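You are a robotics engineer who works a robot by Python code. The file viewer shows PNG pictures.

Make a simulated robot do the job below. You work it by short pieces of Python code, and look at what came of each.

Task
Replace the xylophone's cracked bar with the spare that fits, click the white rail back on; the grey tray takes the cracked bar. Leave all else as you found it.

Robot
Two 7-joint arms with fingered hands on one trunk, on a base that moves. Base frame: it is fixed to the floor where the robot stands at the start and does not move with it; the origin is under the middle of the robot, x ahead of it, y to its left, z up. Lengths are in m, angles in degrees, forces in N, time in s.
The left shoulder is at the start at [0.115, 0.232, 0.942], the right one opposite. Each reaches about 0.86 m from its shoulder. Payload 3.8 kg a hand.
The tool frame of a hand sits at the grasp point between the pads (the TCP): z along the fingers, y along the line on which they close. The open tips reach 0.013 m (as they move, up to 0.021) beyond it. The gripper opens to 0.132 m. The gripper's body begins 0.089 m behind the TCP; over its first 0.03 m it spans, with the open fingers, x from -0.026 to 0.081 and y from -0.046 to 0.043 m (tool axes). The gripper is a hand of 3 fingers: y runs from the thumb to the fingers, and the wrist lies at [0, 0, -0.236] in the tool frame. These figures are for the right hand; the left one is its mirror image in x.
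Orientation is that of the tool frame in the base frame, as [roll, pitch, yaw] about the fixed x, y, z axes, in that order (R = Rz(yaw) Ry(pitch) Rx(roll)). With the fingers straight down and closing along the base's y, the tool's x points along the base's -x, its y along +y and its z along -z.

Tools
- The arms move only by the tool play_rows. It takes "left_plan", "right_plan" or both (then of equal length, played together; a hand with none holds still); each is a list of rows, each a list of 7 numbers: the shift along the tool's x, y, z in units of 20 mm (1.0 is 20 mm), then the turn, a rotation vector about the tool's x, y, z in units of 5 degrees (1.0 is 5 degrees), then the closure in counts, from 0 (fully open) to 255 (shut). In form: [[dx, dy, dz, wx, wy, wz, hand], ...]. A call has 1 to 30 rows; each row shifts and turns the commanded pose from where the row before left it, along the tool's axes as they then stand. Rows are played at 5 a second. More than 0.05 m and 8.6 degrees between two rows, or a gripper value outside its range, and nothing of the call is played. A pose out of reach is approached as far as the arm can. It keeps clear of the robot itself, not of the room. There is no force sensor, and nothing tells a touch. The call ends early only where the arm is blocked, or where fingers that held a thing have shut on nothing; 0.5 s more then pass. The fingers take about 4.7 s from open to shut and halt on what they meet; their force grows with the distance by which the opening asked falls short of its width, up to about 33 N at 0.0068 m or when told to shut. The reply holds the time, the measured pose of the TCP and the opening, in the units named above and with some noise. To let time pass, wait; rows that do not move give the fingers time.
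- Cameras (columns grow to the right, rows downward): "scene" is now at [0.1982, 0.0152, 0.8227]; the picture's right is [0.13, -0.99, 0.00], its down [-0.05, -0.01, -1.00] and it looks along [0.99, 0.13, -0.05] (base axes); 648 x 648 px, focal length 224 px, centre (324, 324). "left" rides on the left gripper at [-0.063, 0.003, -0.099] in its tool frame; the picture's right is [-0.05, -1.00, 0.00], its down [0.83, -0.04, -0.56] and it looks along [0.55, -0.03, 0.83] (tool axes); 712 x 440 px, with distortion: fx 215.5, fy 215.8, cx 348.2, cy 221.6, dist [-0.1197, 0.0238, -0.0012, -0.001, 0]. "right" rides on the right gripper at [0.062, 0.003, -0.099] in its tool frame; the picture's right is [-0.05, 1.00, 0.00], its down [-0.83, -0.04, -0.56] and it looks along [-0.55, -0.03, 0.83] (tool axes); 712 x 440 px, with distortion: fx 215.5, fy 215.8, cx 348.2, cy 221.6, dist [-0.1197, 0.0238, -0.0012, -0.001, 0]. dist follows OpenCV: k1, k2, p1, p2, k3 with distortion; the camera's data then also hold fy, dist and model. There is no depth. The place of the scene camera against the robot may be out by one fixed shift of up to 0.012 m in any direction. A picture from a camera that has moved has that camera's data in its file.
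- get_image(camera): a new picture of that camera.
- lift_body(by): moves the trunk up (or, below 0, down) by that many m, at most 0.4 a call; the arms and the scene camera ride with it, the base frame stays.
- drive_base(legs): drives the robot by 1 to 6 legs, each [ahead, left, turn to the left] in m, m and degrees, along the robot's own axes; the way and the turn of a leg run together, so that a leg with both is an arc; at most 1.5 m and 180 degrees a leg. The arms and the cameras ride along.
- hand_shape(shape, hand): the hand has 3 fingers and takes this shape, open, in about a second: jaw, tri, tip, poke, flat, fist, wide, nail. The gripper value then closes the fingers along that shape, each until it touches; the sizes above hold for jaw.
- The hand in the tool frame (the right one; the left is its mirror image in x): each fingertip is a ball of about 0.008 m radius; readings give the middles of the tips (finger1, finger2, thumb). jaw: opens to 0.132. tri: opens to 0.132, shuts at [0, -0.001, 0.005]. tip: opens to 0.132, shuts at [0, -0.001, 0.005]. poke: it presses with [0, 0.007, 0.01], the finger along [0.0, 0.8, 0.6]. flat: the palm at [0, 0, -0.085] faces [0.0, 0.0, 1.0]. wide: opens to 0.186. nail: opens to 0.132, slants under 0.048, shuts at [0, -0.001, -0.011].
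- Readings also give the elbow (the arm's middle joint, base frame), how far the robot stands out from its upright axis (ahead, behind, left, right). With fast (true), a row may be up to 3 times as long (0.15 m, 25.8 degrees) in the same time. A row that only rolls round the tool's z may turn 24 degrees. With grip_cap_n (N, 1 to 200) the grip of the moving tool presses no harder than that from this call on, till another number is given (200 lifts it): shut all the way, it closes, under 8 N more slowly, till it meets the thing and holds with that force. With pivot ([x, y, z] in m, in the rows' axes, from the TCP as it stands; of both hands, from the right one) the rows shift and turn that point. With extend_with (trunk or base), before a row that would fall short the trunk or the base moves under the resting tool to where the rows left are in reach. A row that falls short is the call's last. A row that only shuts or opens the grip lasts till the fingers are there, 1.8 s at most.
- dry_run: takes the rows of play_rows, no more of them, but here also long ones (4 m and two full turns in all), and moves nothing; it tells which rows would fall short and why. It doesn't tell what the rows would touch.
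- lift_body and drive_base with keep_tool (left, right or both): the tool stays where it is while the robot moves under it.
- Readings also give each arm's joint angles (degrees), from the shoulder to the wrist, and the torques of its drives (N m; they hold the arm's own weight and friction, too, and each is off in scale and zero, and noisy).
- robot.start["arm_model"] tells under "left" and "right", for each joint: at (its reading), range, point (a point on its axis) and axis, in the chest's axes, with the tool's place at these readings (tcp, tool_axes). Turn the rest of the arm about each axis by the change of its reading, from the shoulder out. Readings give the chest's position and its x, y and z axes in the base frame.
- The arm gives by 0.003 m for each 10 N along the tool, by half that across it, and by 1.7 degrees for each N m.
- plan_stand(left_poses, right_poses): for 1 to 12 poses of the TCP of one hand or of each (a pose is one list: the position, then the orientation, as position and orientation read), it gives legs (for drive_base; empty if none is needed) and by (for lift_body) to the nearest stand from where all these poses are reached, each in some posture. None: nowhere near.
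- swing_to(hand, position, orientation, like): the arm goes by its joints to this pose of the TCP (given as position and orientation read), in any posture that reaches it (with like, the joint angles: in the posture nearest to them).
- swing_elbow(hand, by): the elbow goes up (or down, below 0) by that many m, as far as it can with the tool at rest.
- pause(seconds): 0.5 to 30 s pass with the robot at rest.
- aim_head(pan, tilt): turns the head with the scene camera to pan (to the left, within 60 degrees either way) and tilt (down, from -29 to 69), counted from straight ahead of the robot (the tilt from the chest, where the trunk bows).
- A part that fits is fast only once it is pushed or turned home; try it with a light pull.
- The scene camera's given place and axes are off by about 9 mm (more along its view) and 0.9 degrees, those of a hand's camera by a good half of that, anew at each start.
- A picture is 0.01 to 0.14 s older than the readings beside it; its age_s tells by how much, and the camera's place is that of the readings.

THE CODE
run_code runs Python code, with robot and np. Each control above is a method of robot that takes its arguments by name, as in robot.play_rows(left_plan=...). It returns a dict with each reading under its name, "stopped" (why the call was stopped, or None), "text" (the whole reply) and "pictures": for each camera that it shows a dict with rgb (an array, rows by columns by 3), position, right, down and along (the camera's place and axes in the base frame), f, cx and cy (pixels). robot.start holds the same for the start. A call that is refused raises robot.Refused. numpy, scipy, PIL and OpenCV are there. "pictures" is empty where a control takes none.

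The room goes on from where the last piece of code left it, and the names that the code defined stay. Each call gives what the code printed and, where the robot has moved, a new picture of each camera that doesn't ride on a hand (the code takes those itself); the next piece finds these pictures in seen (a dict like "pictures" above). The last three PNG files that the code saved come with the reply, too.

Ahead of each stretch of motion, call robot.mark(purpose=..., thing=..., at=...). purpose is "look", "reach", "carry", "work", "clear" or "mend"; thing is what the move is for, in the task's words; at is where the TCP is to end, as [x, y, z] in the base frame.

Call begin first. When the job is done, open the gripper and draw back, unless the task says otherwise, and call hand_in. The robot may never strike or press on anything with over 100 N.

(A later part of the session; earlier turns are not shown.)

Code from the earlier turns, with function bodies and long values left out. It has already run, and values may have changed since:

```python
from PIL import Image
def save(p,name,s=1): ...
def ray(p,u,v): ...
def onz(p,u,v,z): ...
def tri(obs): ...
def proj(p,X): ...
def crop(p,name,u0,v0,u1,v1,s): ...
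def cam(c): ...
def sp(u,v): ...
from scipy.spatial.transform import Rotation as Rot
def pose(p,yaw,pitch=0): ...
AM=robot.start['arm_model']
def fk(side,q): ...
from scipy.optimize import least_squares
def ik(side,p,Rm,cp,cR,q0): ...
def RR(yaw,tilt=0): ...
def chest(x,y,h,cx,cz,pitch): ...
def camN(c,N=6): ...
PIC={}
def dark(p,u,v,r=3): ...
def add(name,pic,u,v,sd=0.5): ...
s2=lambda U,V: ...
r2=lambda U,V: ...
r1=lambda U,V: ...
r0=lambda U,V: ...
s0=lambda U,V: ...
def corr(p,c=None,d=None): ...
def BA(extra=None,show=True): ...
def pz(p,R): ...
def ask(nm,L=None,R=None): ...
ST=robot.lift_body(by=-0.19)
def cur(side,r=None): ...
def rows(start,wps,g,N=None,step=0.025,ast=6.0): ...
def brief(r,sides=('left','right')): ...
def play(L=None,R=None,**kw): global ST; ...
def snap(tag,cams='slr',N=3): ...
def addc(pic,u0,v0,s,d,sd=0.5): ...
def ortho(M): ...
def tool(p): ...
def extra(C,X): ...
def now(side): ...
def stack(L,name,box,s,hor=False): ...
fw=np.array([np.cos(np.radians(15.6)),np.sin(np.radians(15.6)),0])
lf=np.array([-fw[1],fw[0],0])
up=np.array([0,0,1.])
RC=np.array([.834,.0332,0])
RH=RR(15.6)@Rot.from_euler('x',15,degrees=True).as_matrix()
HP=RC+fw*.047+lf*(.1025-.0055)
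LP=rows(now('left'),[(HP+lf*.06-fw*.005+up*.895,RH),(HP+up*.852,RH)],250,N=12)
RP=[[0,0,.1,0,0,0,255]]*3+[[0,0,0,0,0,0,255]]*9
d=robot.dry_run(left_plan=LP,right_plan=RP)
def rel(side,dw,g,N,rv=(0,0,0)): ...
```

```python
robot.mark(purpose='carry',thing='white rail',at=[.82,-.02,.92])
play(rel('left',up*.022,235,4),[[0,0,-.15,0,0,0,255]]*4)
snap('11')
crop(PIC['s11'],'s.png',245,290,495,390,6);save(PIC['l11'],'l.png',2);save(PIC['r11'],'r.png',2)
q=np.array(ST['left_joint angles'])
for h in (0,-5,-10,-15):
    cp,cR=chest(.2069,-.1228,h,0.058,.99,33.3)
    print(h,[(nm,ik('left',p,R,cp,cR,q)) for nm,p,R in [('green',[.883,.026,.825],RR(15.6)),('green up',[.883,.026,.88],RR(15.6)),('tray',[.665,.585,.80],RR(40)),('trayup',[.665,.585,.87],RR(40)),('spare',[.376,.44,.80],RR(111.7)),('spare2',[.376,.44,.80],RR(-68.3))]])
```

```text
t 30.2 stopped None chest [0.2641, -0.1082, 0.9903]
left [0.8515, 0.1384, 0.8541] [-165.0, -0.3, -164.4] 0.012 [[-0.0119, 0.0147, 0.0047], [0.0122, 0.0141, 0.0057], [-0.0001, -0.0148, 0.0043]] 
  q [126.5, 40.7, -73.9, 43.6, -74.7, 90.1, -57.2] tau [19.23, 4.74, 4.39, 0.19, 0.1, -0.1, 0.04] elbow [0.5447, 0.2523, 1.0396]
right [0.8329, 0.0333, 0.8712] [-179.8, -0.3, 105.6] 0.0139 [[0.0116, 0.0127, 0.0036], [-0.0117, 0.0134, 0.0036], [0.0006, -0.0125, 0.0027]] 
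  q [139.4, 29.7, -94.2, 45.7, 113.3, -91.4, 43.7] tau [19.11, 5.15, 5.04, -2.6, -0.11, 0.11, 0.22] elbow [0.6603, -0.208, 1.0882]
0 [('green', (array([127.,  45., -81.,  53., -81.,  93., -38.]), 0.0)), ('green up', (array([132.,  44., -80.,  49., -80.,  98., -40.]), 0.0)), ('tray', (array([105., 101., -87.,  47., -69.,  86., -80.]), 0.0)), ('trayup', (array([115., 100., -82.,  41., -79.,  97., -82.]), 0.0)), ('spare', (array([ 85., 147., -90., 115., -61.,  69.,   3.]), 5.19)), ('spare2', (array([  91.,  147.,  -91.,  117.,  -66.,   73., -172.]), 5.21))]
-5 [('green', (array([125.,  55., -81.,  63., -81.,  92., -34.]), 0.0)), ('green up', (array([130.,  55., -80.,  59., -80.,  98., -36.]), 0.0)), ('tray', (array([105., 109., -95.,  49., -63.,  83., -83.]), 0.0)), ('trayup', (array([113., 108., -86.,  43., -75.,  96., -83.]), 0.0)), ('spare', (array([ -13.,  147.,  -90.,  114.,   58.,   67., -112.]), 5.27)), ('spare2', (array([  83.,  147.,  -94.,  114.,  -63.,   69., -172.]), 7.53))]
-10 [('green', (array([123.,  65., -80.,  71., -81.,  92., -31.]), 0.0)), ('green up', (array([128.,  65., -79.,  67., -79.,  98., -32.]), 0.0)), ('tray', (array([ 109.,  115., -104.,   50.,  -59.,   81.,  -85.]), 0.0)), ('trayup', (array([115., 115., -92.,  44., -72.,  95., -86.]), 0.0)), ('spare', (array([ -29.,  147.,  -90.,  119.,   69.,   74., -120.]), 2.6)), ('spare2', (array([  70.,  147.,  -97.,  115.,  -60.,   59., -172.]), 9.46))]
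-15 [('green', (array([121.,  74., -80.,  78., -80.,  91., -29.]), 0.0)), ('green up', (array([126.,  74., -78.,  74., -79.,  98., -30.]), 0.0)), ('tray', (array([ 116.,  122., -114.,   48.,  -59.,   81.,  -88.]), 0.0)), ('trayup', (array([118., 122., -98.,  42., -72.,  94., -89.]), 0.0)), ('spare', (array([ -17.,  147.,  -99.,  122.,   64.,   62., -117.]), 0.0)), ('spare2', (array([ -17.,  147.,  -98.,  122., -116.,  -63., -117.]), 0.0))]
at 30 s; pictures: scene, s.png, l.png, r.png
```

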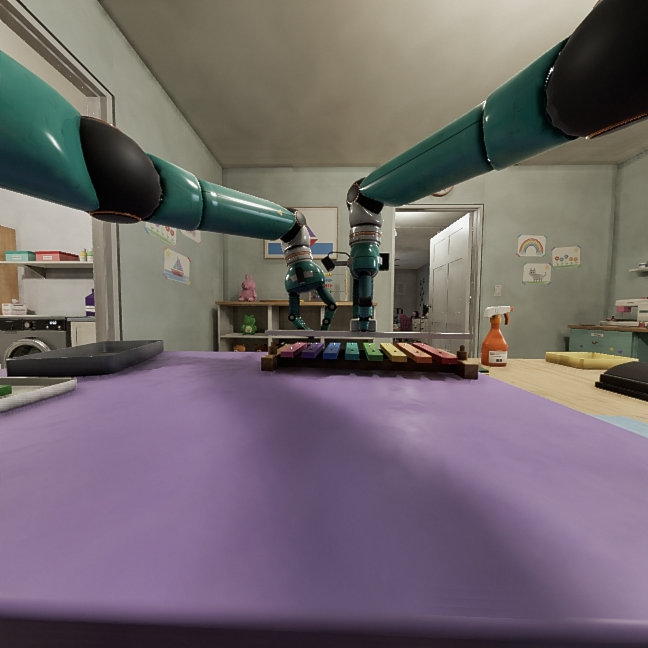

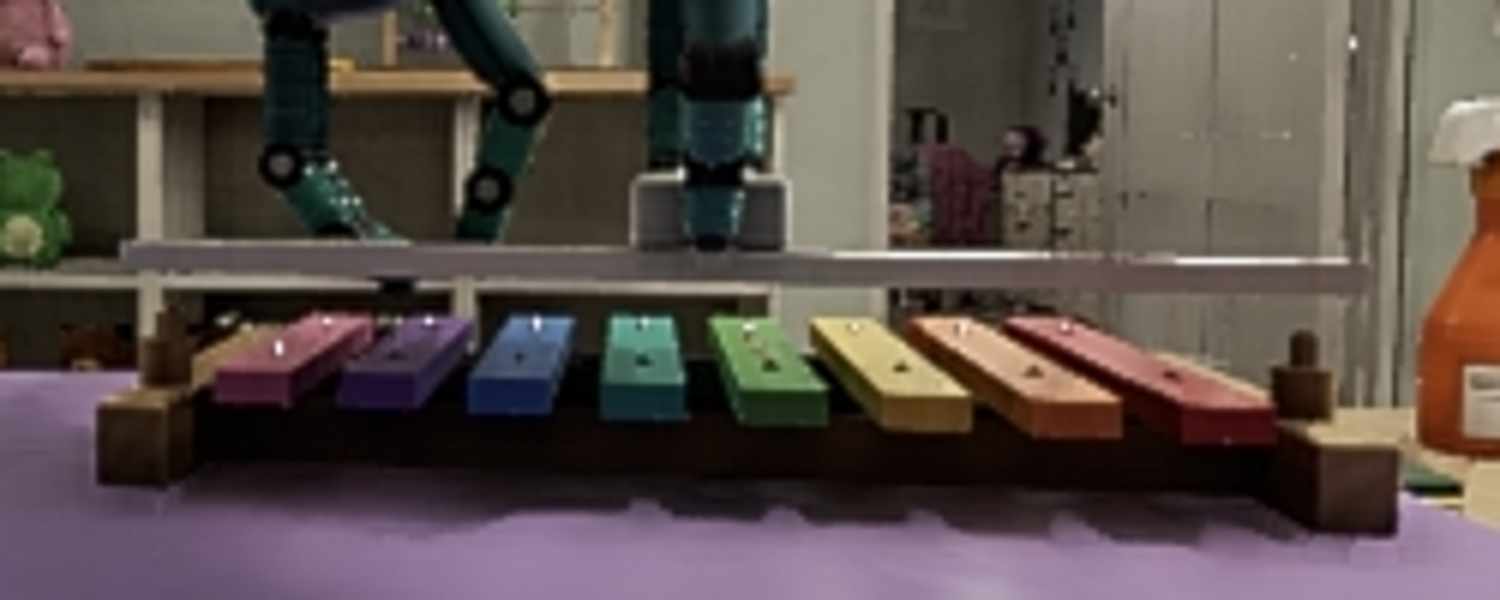

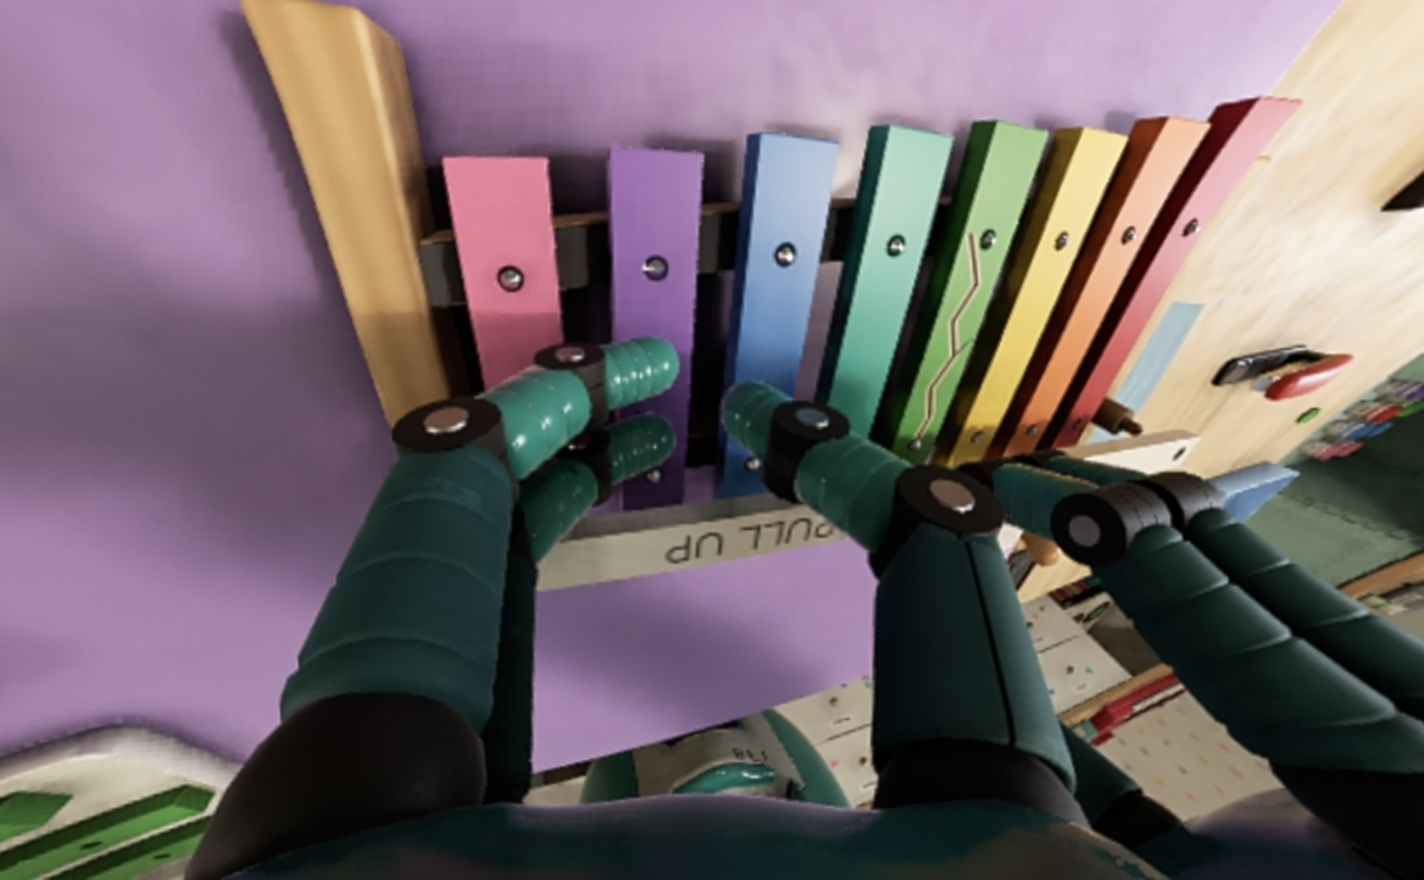

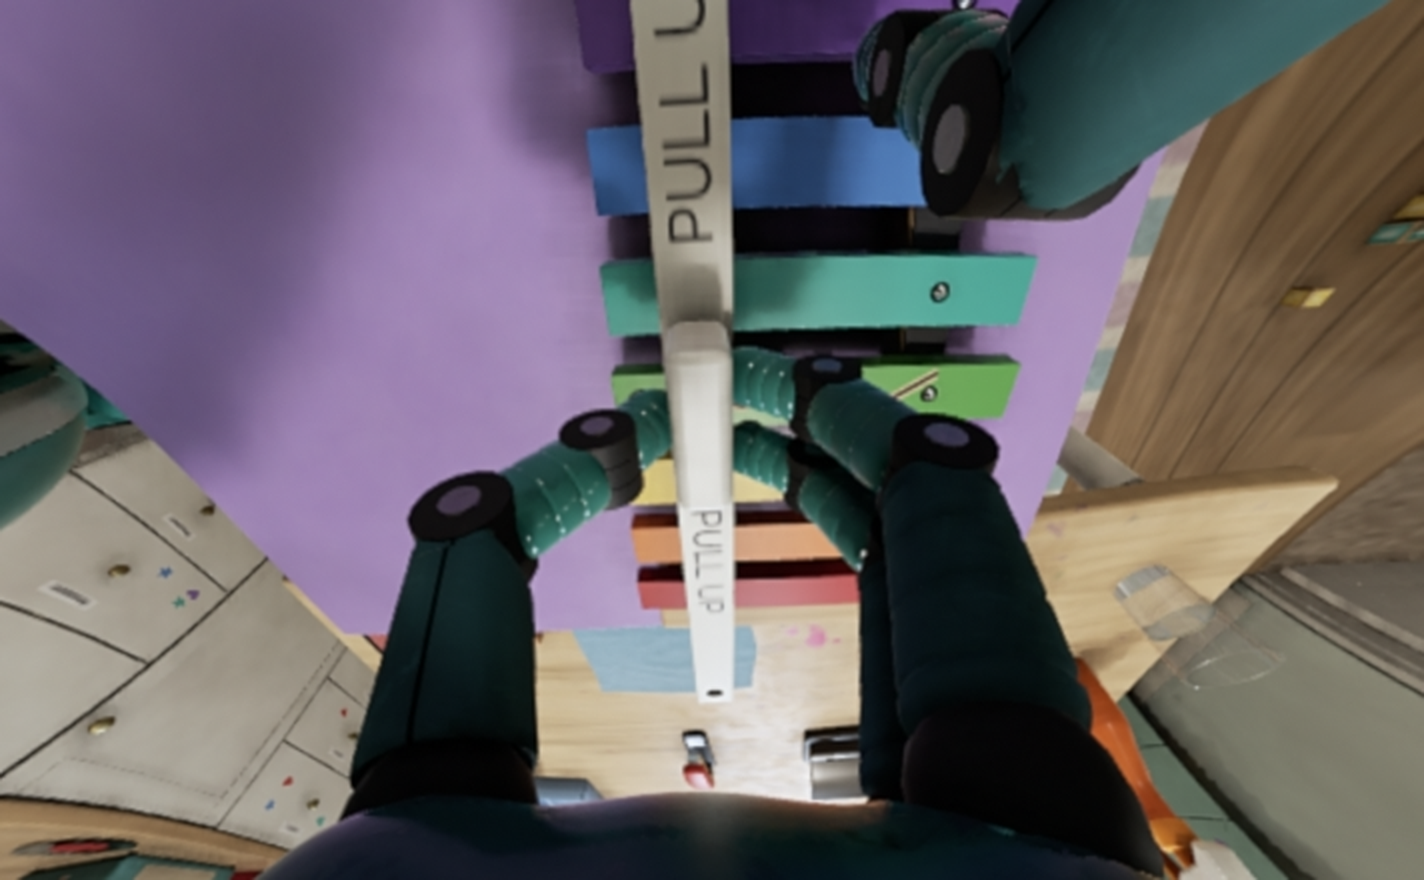

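```python
B=np.array([.2069,-.1228,0])
def virt(p,R,h,db=(0,0)):
    Rz=Rot.from_euler('z',15-h,degrees=True).as_matrix()
    return B+Rz@(np.array(p)-B-np.r_[db,0]),Rz@R
way=[([.883,.026,.88],RR(15.6)),([.883,.026,.825],RR(15.6)),([.883,.026,.87],RR(15.6)),([.76,.33,.87],RR(28)),([.665,.585,.86],RR(40)),([.665,.585,.80],RR(40)),([.665,.585,.86],RR(40)),([.376,.44,.85],RR(111.7)),([.376,.44,.80],RR(111.7))]
for h,db in ((15,(0,0)),(10,(0,0)),(6,(0,0)),(3,(0,0)),(0,(0,0)),(-5,(0,0))):
    cp,cR=chest(.2069+db[0],-.1228+db[1],h,0.058,.99,33.3)
    print(h,[ik('left',*way[i],cp,cR,q) for i in (0,1,4,8)])
    W=[virt(p,R,h,db) for p,R in way];L=[];s=now('left')
    for w in W: L+=rows(s,[w],200,N=1);s=w
    print(robot.dry_run(left_plan=L)['text'][:700])
```

```text
15 [(array([138.,  11., -89.,  11., -74.,  95., -60.]), 2.01), (array([134.,  10., -91.,  11., -73.,  91., -60.]), 1.51), (array([124.,  65., -90.,  11., -79.,  98., -92.]), 0.15), (array([113., 138., -90., 125., -76.,  78.,  18.]), 0.0)]
left hand would fall short: row 1, 2, 3, 4, 5 (row 1: the arm would meet the other arm; short by 0.059 m and 7.0 degrees; another posture of the arm reaches the last pose; with extend_with the robot looks for a place from which the rows are in reach)
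left fingertips at the last pose, as now bent (base frame): [[0.358, 0.446, 0.795], [0.367, 0.424, 0.794], [0.39, 0.446, 0.796]]
10 [(array([137.,  16., -89.,  11., -74.,  98., -60.]), 0.59), (array([133.,  15., -89.,  11., -75.,  94., -60.]), 0.08), (array([119.,  81., -82.,  30., -83.,  98., -84.]), 0.0), (array([112., 147., -92., 126., -76.,  77.,  15.]), 0.0)]
left hand would fall short: row 1, 2, 3, 9 (row 1: the arm would meet the other arm; short by 0.015 m and 4.0 degrees; another posture of the arm reaches the last pose; with extend_with the robot looks for a place from which the rows are in reach)
left fingertips at the last pose, as now bent (base frame): [[0.308, 0.457, 0.795], [0.319, 0.436, 0.794], [0.34, 0.459, 0.796]]
6 [(array([134.,  29., -81.,  30., -81.,  99., -50.]), 0.0), (array([129.,  31., -82.,  37., -82.,  94., -46.]), 0.0), (array([117.,  90., -81.,  37., -81.,  97., -82.]), 0.0), (array([103., 147., -90., 123., -72.,  76.,  12.]), 2.13)]
left hand would fall short: row 8, 9 (row 8: joint 2 at its end (1 is at the shoulder); short by 0.039 m and 9.0 degrees; another posture of the arm reaches the last pose; with extend_with the robot looks for a place from which the rows are in reach)
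left fingertips at the last pose, as now bent (base frame): [[0.268, 0.463, 0.795], [0.28, 0.442, 0.794], [0.299, 0.467, 0.796]]
3 [(array([133.,  37., -81.,  41., -81.,  98., -44.]), 0.0), (array([128.,  39., -81.,  46., -82.,  93., -42.]), 0.0), (array([115.,  95., -82.,  40., -79.,  97., -81.]), 0.0), (array([ 96., 147., -90., 119., -68.,  74.,   9.]), 3.72)]
left hand would fall short: row 8, 9 (row 8: joint 2 at its end (1 is at the shoulder); short by 0.067 m and 15.0 degrees; another posture of the arm reaches the last pose; with extend_with the robot looks for a place from which the rows are in reach)
left fingertips at the last pose, as now bent (base frame): [[0.237, 0.465, 0.795], [0.25, 0.445, 0.794], [0.268, 0.472, 0.796]]
0 [(array([132.,  44., -80.,  49., -80.,  98., -40.]), 0.0), (array([127.,  45., -81.,  53., -81.,  93., -38.]), 0.0), (array([113., 101., -83.,  42., -77.,  96., -82.]), 0.0), (array([ 85., 147., -90., 115., -61.,  69.,   3.]), 5.19)]
left hand would fall short: row 8, 9 (row 8: joint 2 at its end (1 is at the shoulder); short by 0.095 m and 21.0 degrees; another posture of the arm reaches the last pose; with extend_with the robot looks for a place from which the rows are in reach)
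left fingertips at the last pose, as now bent (base frame): [[0.206, 0.466, 0.795], [0.22, 0.447, 0.794], [0.236, 0.474, 0.796]]
-5 [(array([130.,  55., -80.,  59., -80.,  98., -36.]), 0.0), (array([125.,  55., -81.,  63., -81.,  92., -34.]), 0.0), (array([112., 109., -88.,  45., -73.,  94., -83.]), 0.0), (array([ -13.,  147.,  -90.,  114.,   58.,   67., -112.]), 5.27)]
left hand would fall short: row 8, 9 (row 8: joint 2 at its end (1 is at the shoulder); short by 0.136 m and 30.0 degrees; another posture of the arm reaches the last pose; with extend_with the robot looks for a place from which the rows are in reach)
left fingertips at the last pose, as now bent (base frame): [[0.155, 0.464, 0.795], [0.171, 0.446, 0.794], [0.184, 0.474, 0.796]]
at 30 s; pictures: scene
```

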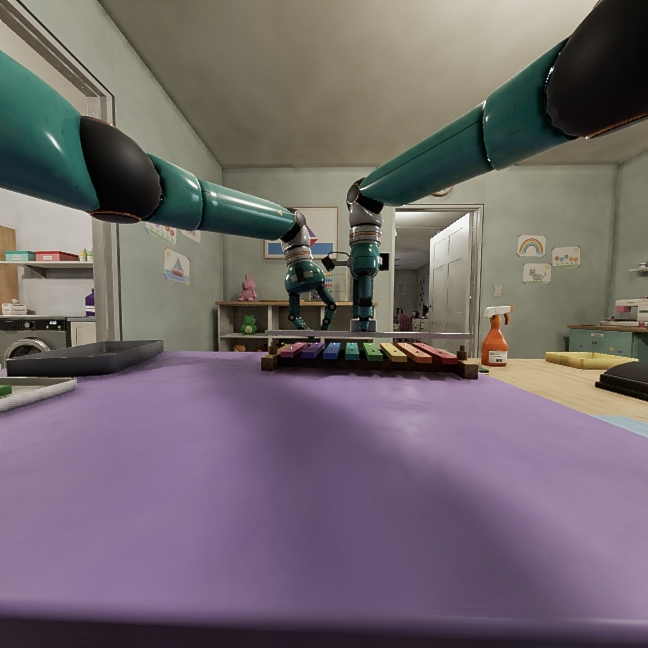

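```python
def ik3(side,p,Rm,cp,cR,q0,q3):
    pc=cR.T@(np.array(p)-cp);Rc=cR.T@Rm;rg=np.array(AM[side]['range'])
    def f(q):
        x,R,_=fk(side,q);return np.r_[(x-pc)*100,Rot.from_matrix(Rc.T@R).as_rotvec()*20,(q[2]-q3)*.05]
    q0=np.array(q0,float);q0[2]=q3
    s=least_squares(f,np.clip(q0,rg[:,0]+1,rg[:,1]-1),bounds=(rg[:,0],rg[:,1]))
    return np.round(s.x),round(float(np.linalg.norm(s.fun[:6])),2),cp+cR@fk(side,s.x)[2][3]
for h in (7,4):
    cp,cR=chest(.2069,-.1228,h,0.058,.99,33.3)
    print(h,'R',ik('right',[.834,.033,.87],RR(-74.4),cp,cR,np.array(ST['right_joint angles'])))
    for q3 in (-30,-45,-60,-75,-105,-120,-135): print(q3,ik3('left',[.376,.44,.80],RR(111.7),cp,cR,[100,135,-90,120,-70,75,10],q3))
cp,cR=chest(.2069,-.1228,15,0.058,.99,33.3)
for tl in (5,8,10,15): print(tl,ik('left',[.883,.026,.86],RR(15.6,tl),cp,cR,q))
```

```text
7 R (array([140.,   6., -91.,  11., 110., -97.,  27.]), 0.41)
-30 (array([ 85., 147., -81., 123., -64.,  65.,   8.]), 1.88, array([0.1506, 0.3596, 1.1658]))
-45 (array([ 89., 147., -83., 123., -66.,  67.,   9.]), 1.77, array([0.1429, 0.3625, 1.1563]))
-60 (array([ 93., 147., -85., 123., -68.,  69.,  10.]), 1.67, array([0.1351, 0.3658, 1.1449]))
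-75 (array([ 99., 147., -88., 124., -70.,  72.,  12.]), 1.6, array([0.1275, 0.3697, 1.1313]))
-105 (array([110., 147., -92., 124., -75.,  79.,  14.]), 1.6, array([0.1159, 0.3783, 1.0997]))
-120 (array([115., 147., -95., 123., -77.,  82.,  15.]), 1.67, array([0.1128, 0.3824, 1.0841]))
-135 (array([120., 147., -97., 123., -78.,  86.,  16.]), 1.77, array([0.1114, 0.386 , 1.0698]))
4 R (array([141.,   3., -91.,  11., 111., -95.,  27.]), 1.26)
-30 (array([ 87., 147., -85., 120., -64.,  68.,   8.]), 3.31, array([0.1709, 0.3642, 1.1594]))
-45 (array([ 90., 147., -86., 120., -66.,  70.,   8.]), 3.26, array([0.166 , 0.3664, 1.1527]))
-60 (array([ 93., 147., -87., 120., -67.,  71.,   9.]), 3.23, array([0.1613, 0.3687, 1.1456]))
-75 (array([ 96., 147., -89., 120., -68.,  73.,  10.]), 3.21, array([0.1569, 0.3711, 1.138 ]))
-105 (array([102., 147., -91., 120., -71.,  77.,  11.]), 3.21, array([0.1492, 0.376 , 1.1218]))
-120 (array([105., 147., -93., 120., -72.,  78.,  12.]), 3.23, array([0.1461, 0.3785, 1.1134]))
-135 (array([108., 147., -94., 120., -73.,  80.,  13.]), 3.26, array([0.1436, 0.3809, 1.1049]))
5 (array([137.,  10., -89.,  11., -76.,  92., -59.]), 0.59)
8 (array([136.,  14., -83.,  20., -84.,  90., -54.]), 0.0)
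10 (array([135.,  19., -83.,  31., -85.,  88., -48.]), 0.0)
15 (array([135.,  25., -83.,  45., -89.,  84., -39.]), 0.0)
at 30 s; pictures: none, as the robot has not moved
```

```python
f15=np.array([np.cos(np.radians(15)),np.sin(np.radians(15)),0]);l15=np.array([-f15[1],f15[0],0])
Pr,Rr=now('right');RPARK=B+f15*.53-l15*.20+up*.92
RP=rows((Pr,Rr),[(Pr+up*.025-fw*.025-lf*.02,Rr),(RPARK,Rr)],255,N=12)
Pl,Rl=now('left');W=virt([.8835,.0255,.872],RR(15.6),4)
LP=rows((Pl,Rl),[(Pl+up*.008,Rl)],208,N=4)+rows((Pl+up*.008,Rl),[W],208,N=8)
d=robot.dry_run(left_plan=LP,right_plan=RP);print(d['text'])
if 'every row' in d['text']:
    robot.mark(purpose='carry',thing='white rail',at=RPARK.tolist())
    play(LP,RP);snap('12')
    robot.mark(purpose='reach',thing='cracked bar',at=[.8835,.0255,.825])
    ST=robot.drive_base(legs=[[0,0,-11]]);brief(ST);print(ST['robot x, y, heading'])
    snap('13');save(PIC['l13'],'l.png',2);save(PIC['l12'],'l2.png',2);crop(PIC['s13'],'s.png',200,270,450,390,6)
```

```text
every row is in reach
left fingertips at the last pose, as now bent (base frame): [[0.847, 0.169, 0.867], [0.825, 0.159, 0.866], [0.849, 0.138, 0.868]]
right fingertips at the last pose, as now bent (base frame): [[0.779, -0.163, 0.918], [0.785, -0.186, 0.918], [0.757, -0.181, 0.919]]
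t 33.1 stopped None chest [0.264, -0.1081, 0.9902]
left [0.8426, 0.1514, 0.8716] [-179.9, -0.2, -153.2] 0.0231 [[-0.0117, 0.0203, 0.005], [0.0116, 0.0198, 0.0059], [0.0004, -0.0202, 0.0045]] 
  q [132.5, 35.3, -80.8, 39.0, -80.6, 97.9, -45.2] tau [19.6, 4.6, 3.52, -0.93, -0.04, -0.02, -0.01] elbow [0.5537, 0.2175, 1.0626]
right [0.7682, -0.1783, 0.9221] [-179.8, -0.3, 105.6] 0.0139 [[0.0116, 0.0127, 0.0036], [-0.0117, 0.0134, 0.0036], [0.0006, -0.0125, 0.0027]] 
  q [147.4, 73.2, -96.2, 97.6, 115.3, -91.1, 52.5] tau [13.25, 0.52, 7.29, -3.34, -0.17, 0.03, 0.15] elbow [0.6328, -0.4447, 1.139]
t 34.3 stopped None chest [0.2653, -0.1173, 0.9893]
left [0.8831, 0.0301, 0.8716] [-179.8, -0.1, -164.2] 0.0234 [[-0.0117, 0.0203, 0.005], [0.0116, 0.0198, 0.0059], [0.0004, -0.0202, 0.0045]] 
  q [132.6, 35.3, -80.8, 38.9, -80.6, 97.9, -45.2] tau [19.49, 4.89, 3.8, -0.22, 0.04, -0.09, -0.01] elbow [0.6125, 0.1489, 1.0652]
right [0.7492, -0.2803, 0.9218] [-179.8, -0.2, 94.8] 0.0137 [[0.0116, 0.0127, 0.0036], [-0.0117, 0.0134, 0.0036], [-0.0001, -0.014, 0.0028]] 
  q [147.4, 73.1, -96.2, 97.6, 115.3, -91.2, 52.5] tau [13.65, 0.32, 7.02, -3.35, -0.13, -0.06, 0.18] elbow [0.5674, -0.5173, 1.1405]
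[0.2064, -0.1233, 4.5]
at 34 s; pictures: scene, l.png, l2.png, s.png
```

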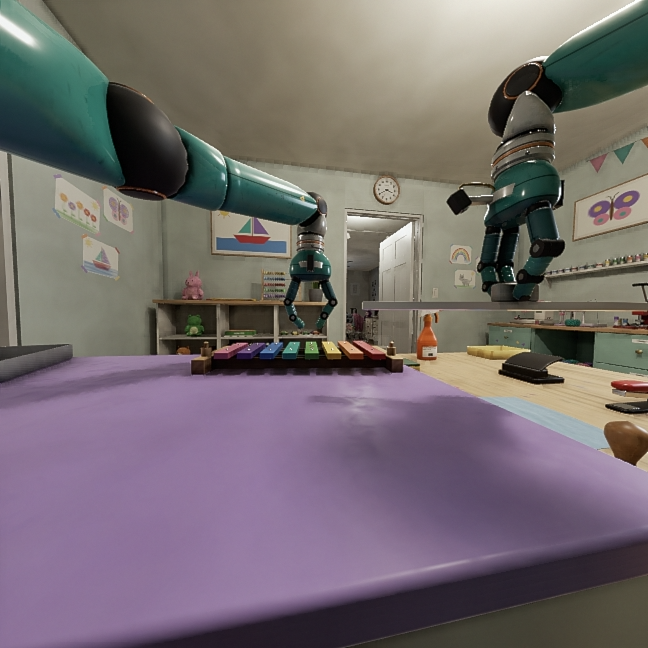

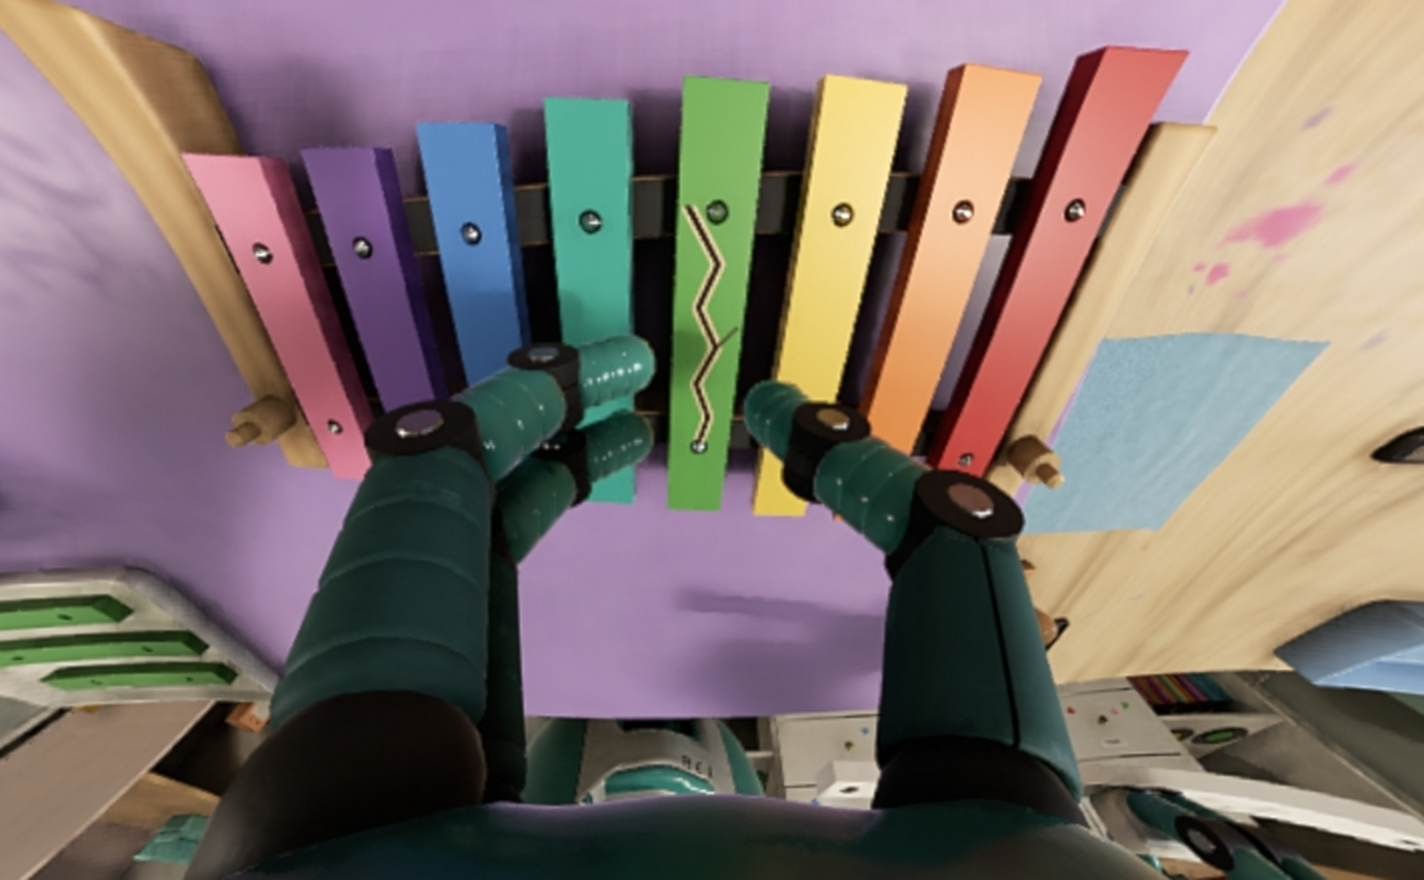

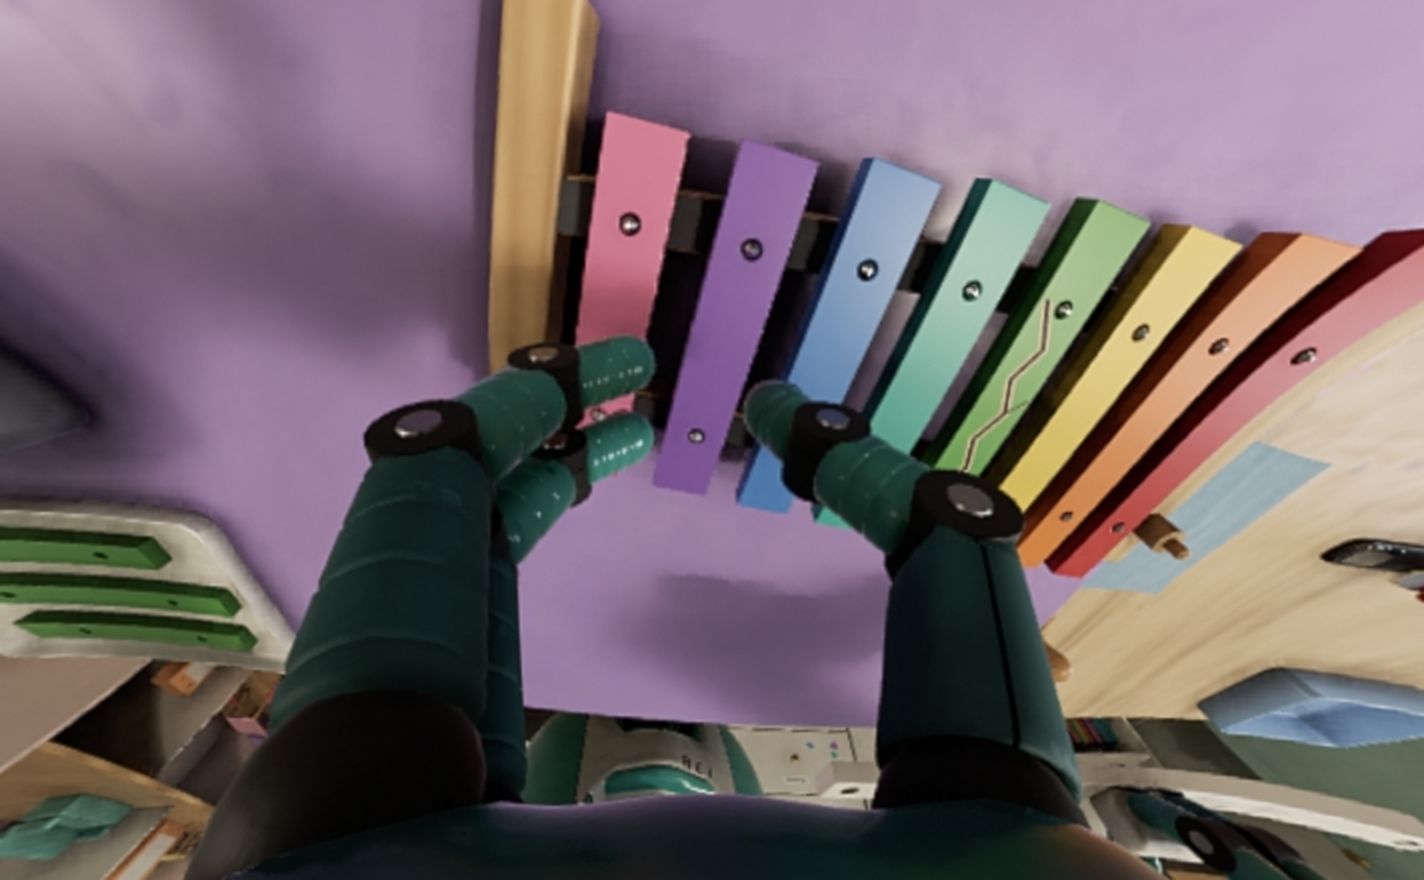

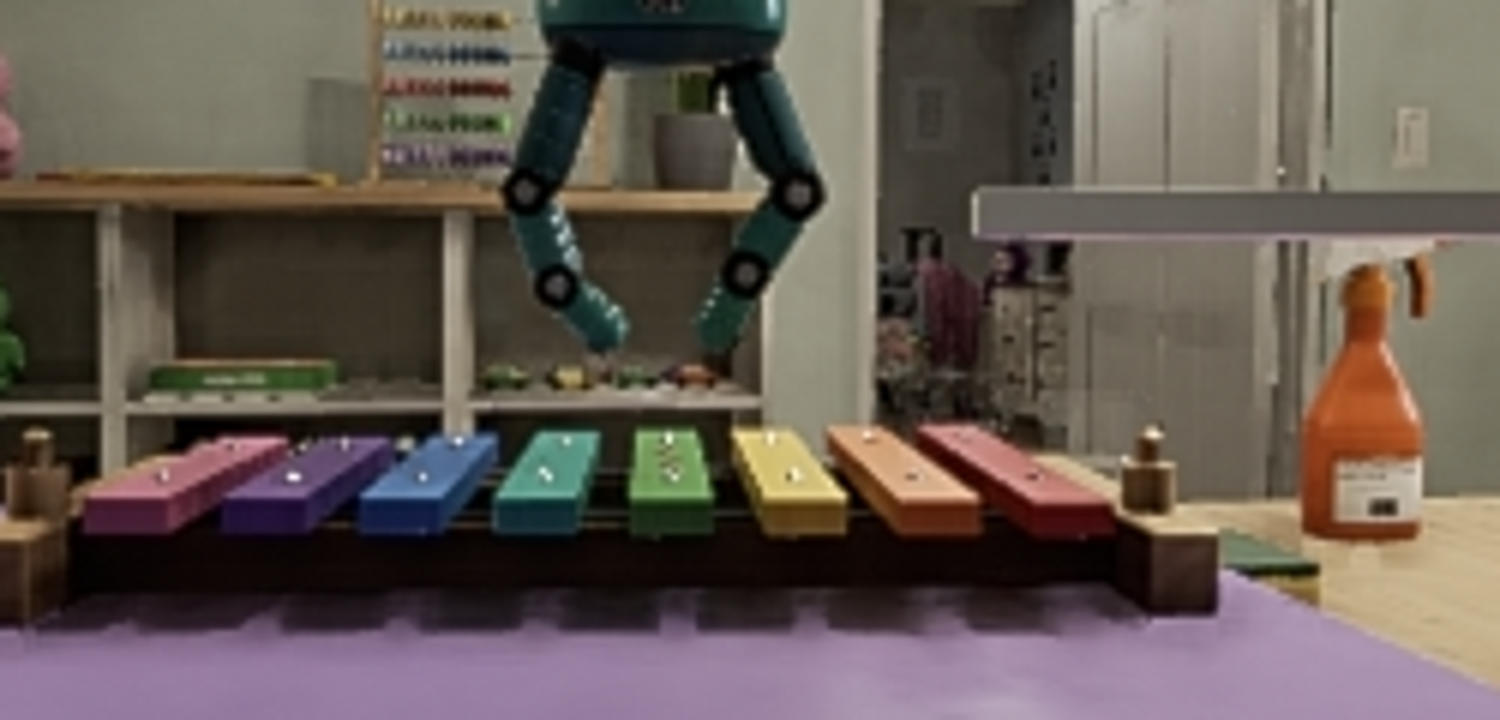

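```python
crop(PIC['l13'],'l.png',250,25,490,275,5);crop(PIC['l12'],'l2.png',290,45,690,295,3.5);crop(PIC['l11'],'l3.png',210,45,630,255,3.5)
```

```text
at 34 s; pictures: l.png, l2.png, l3.png
```

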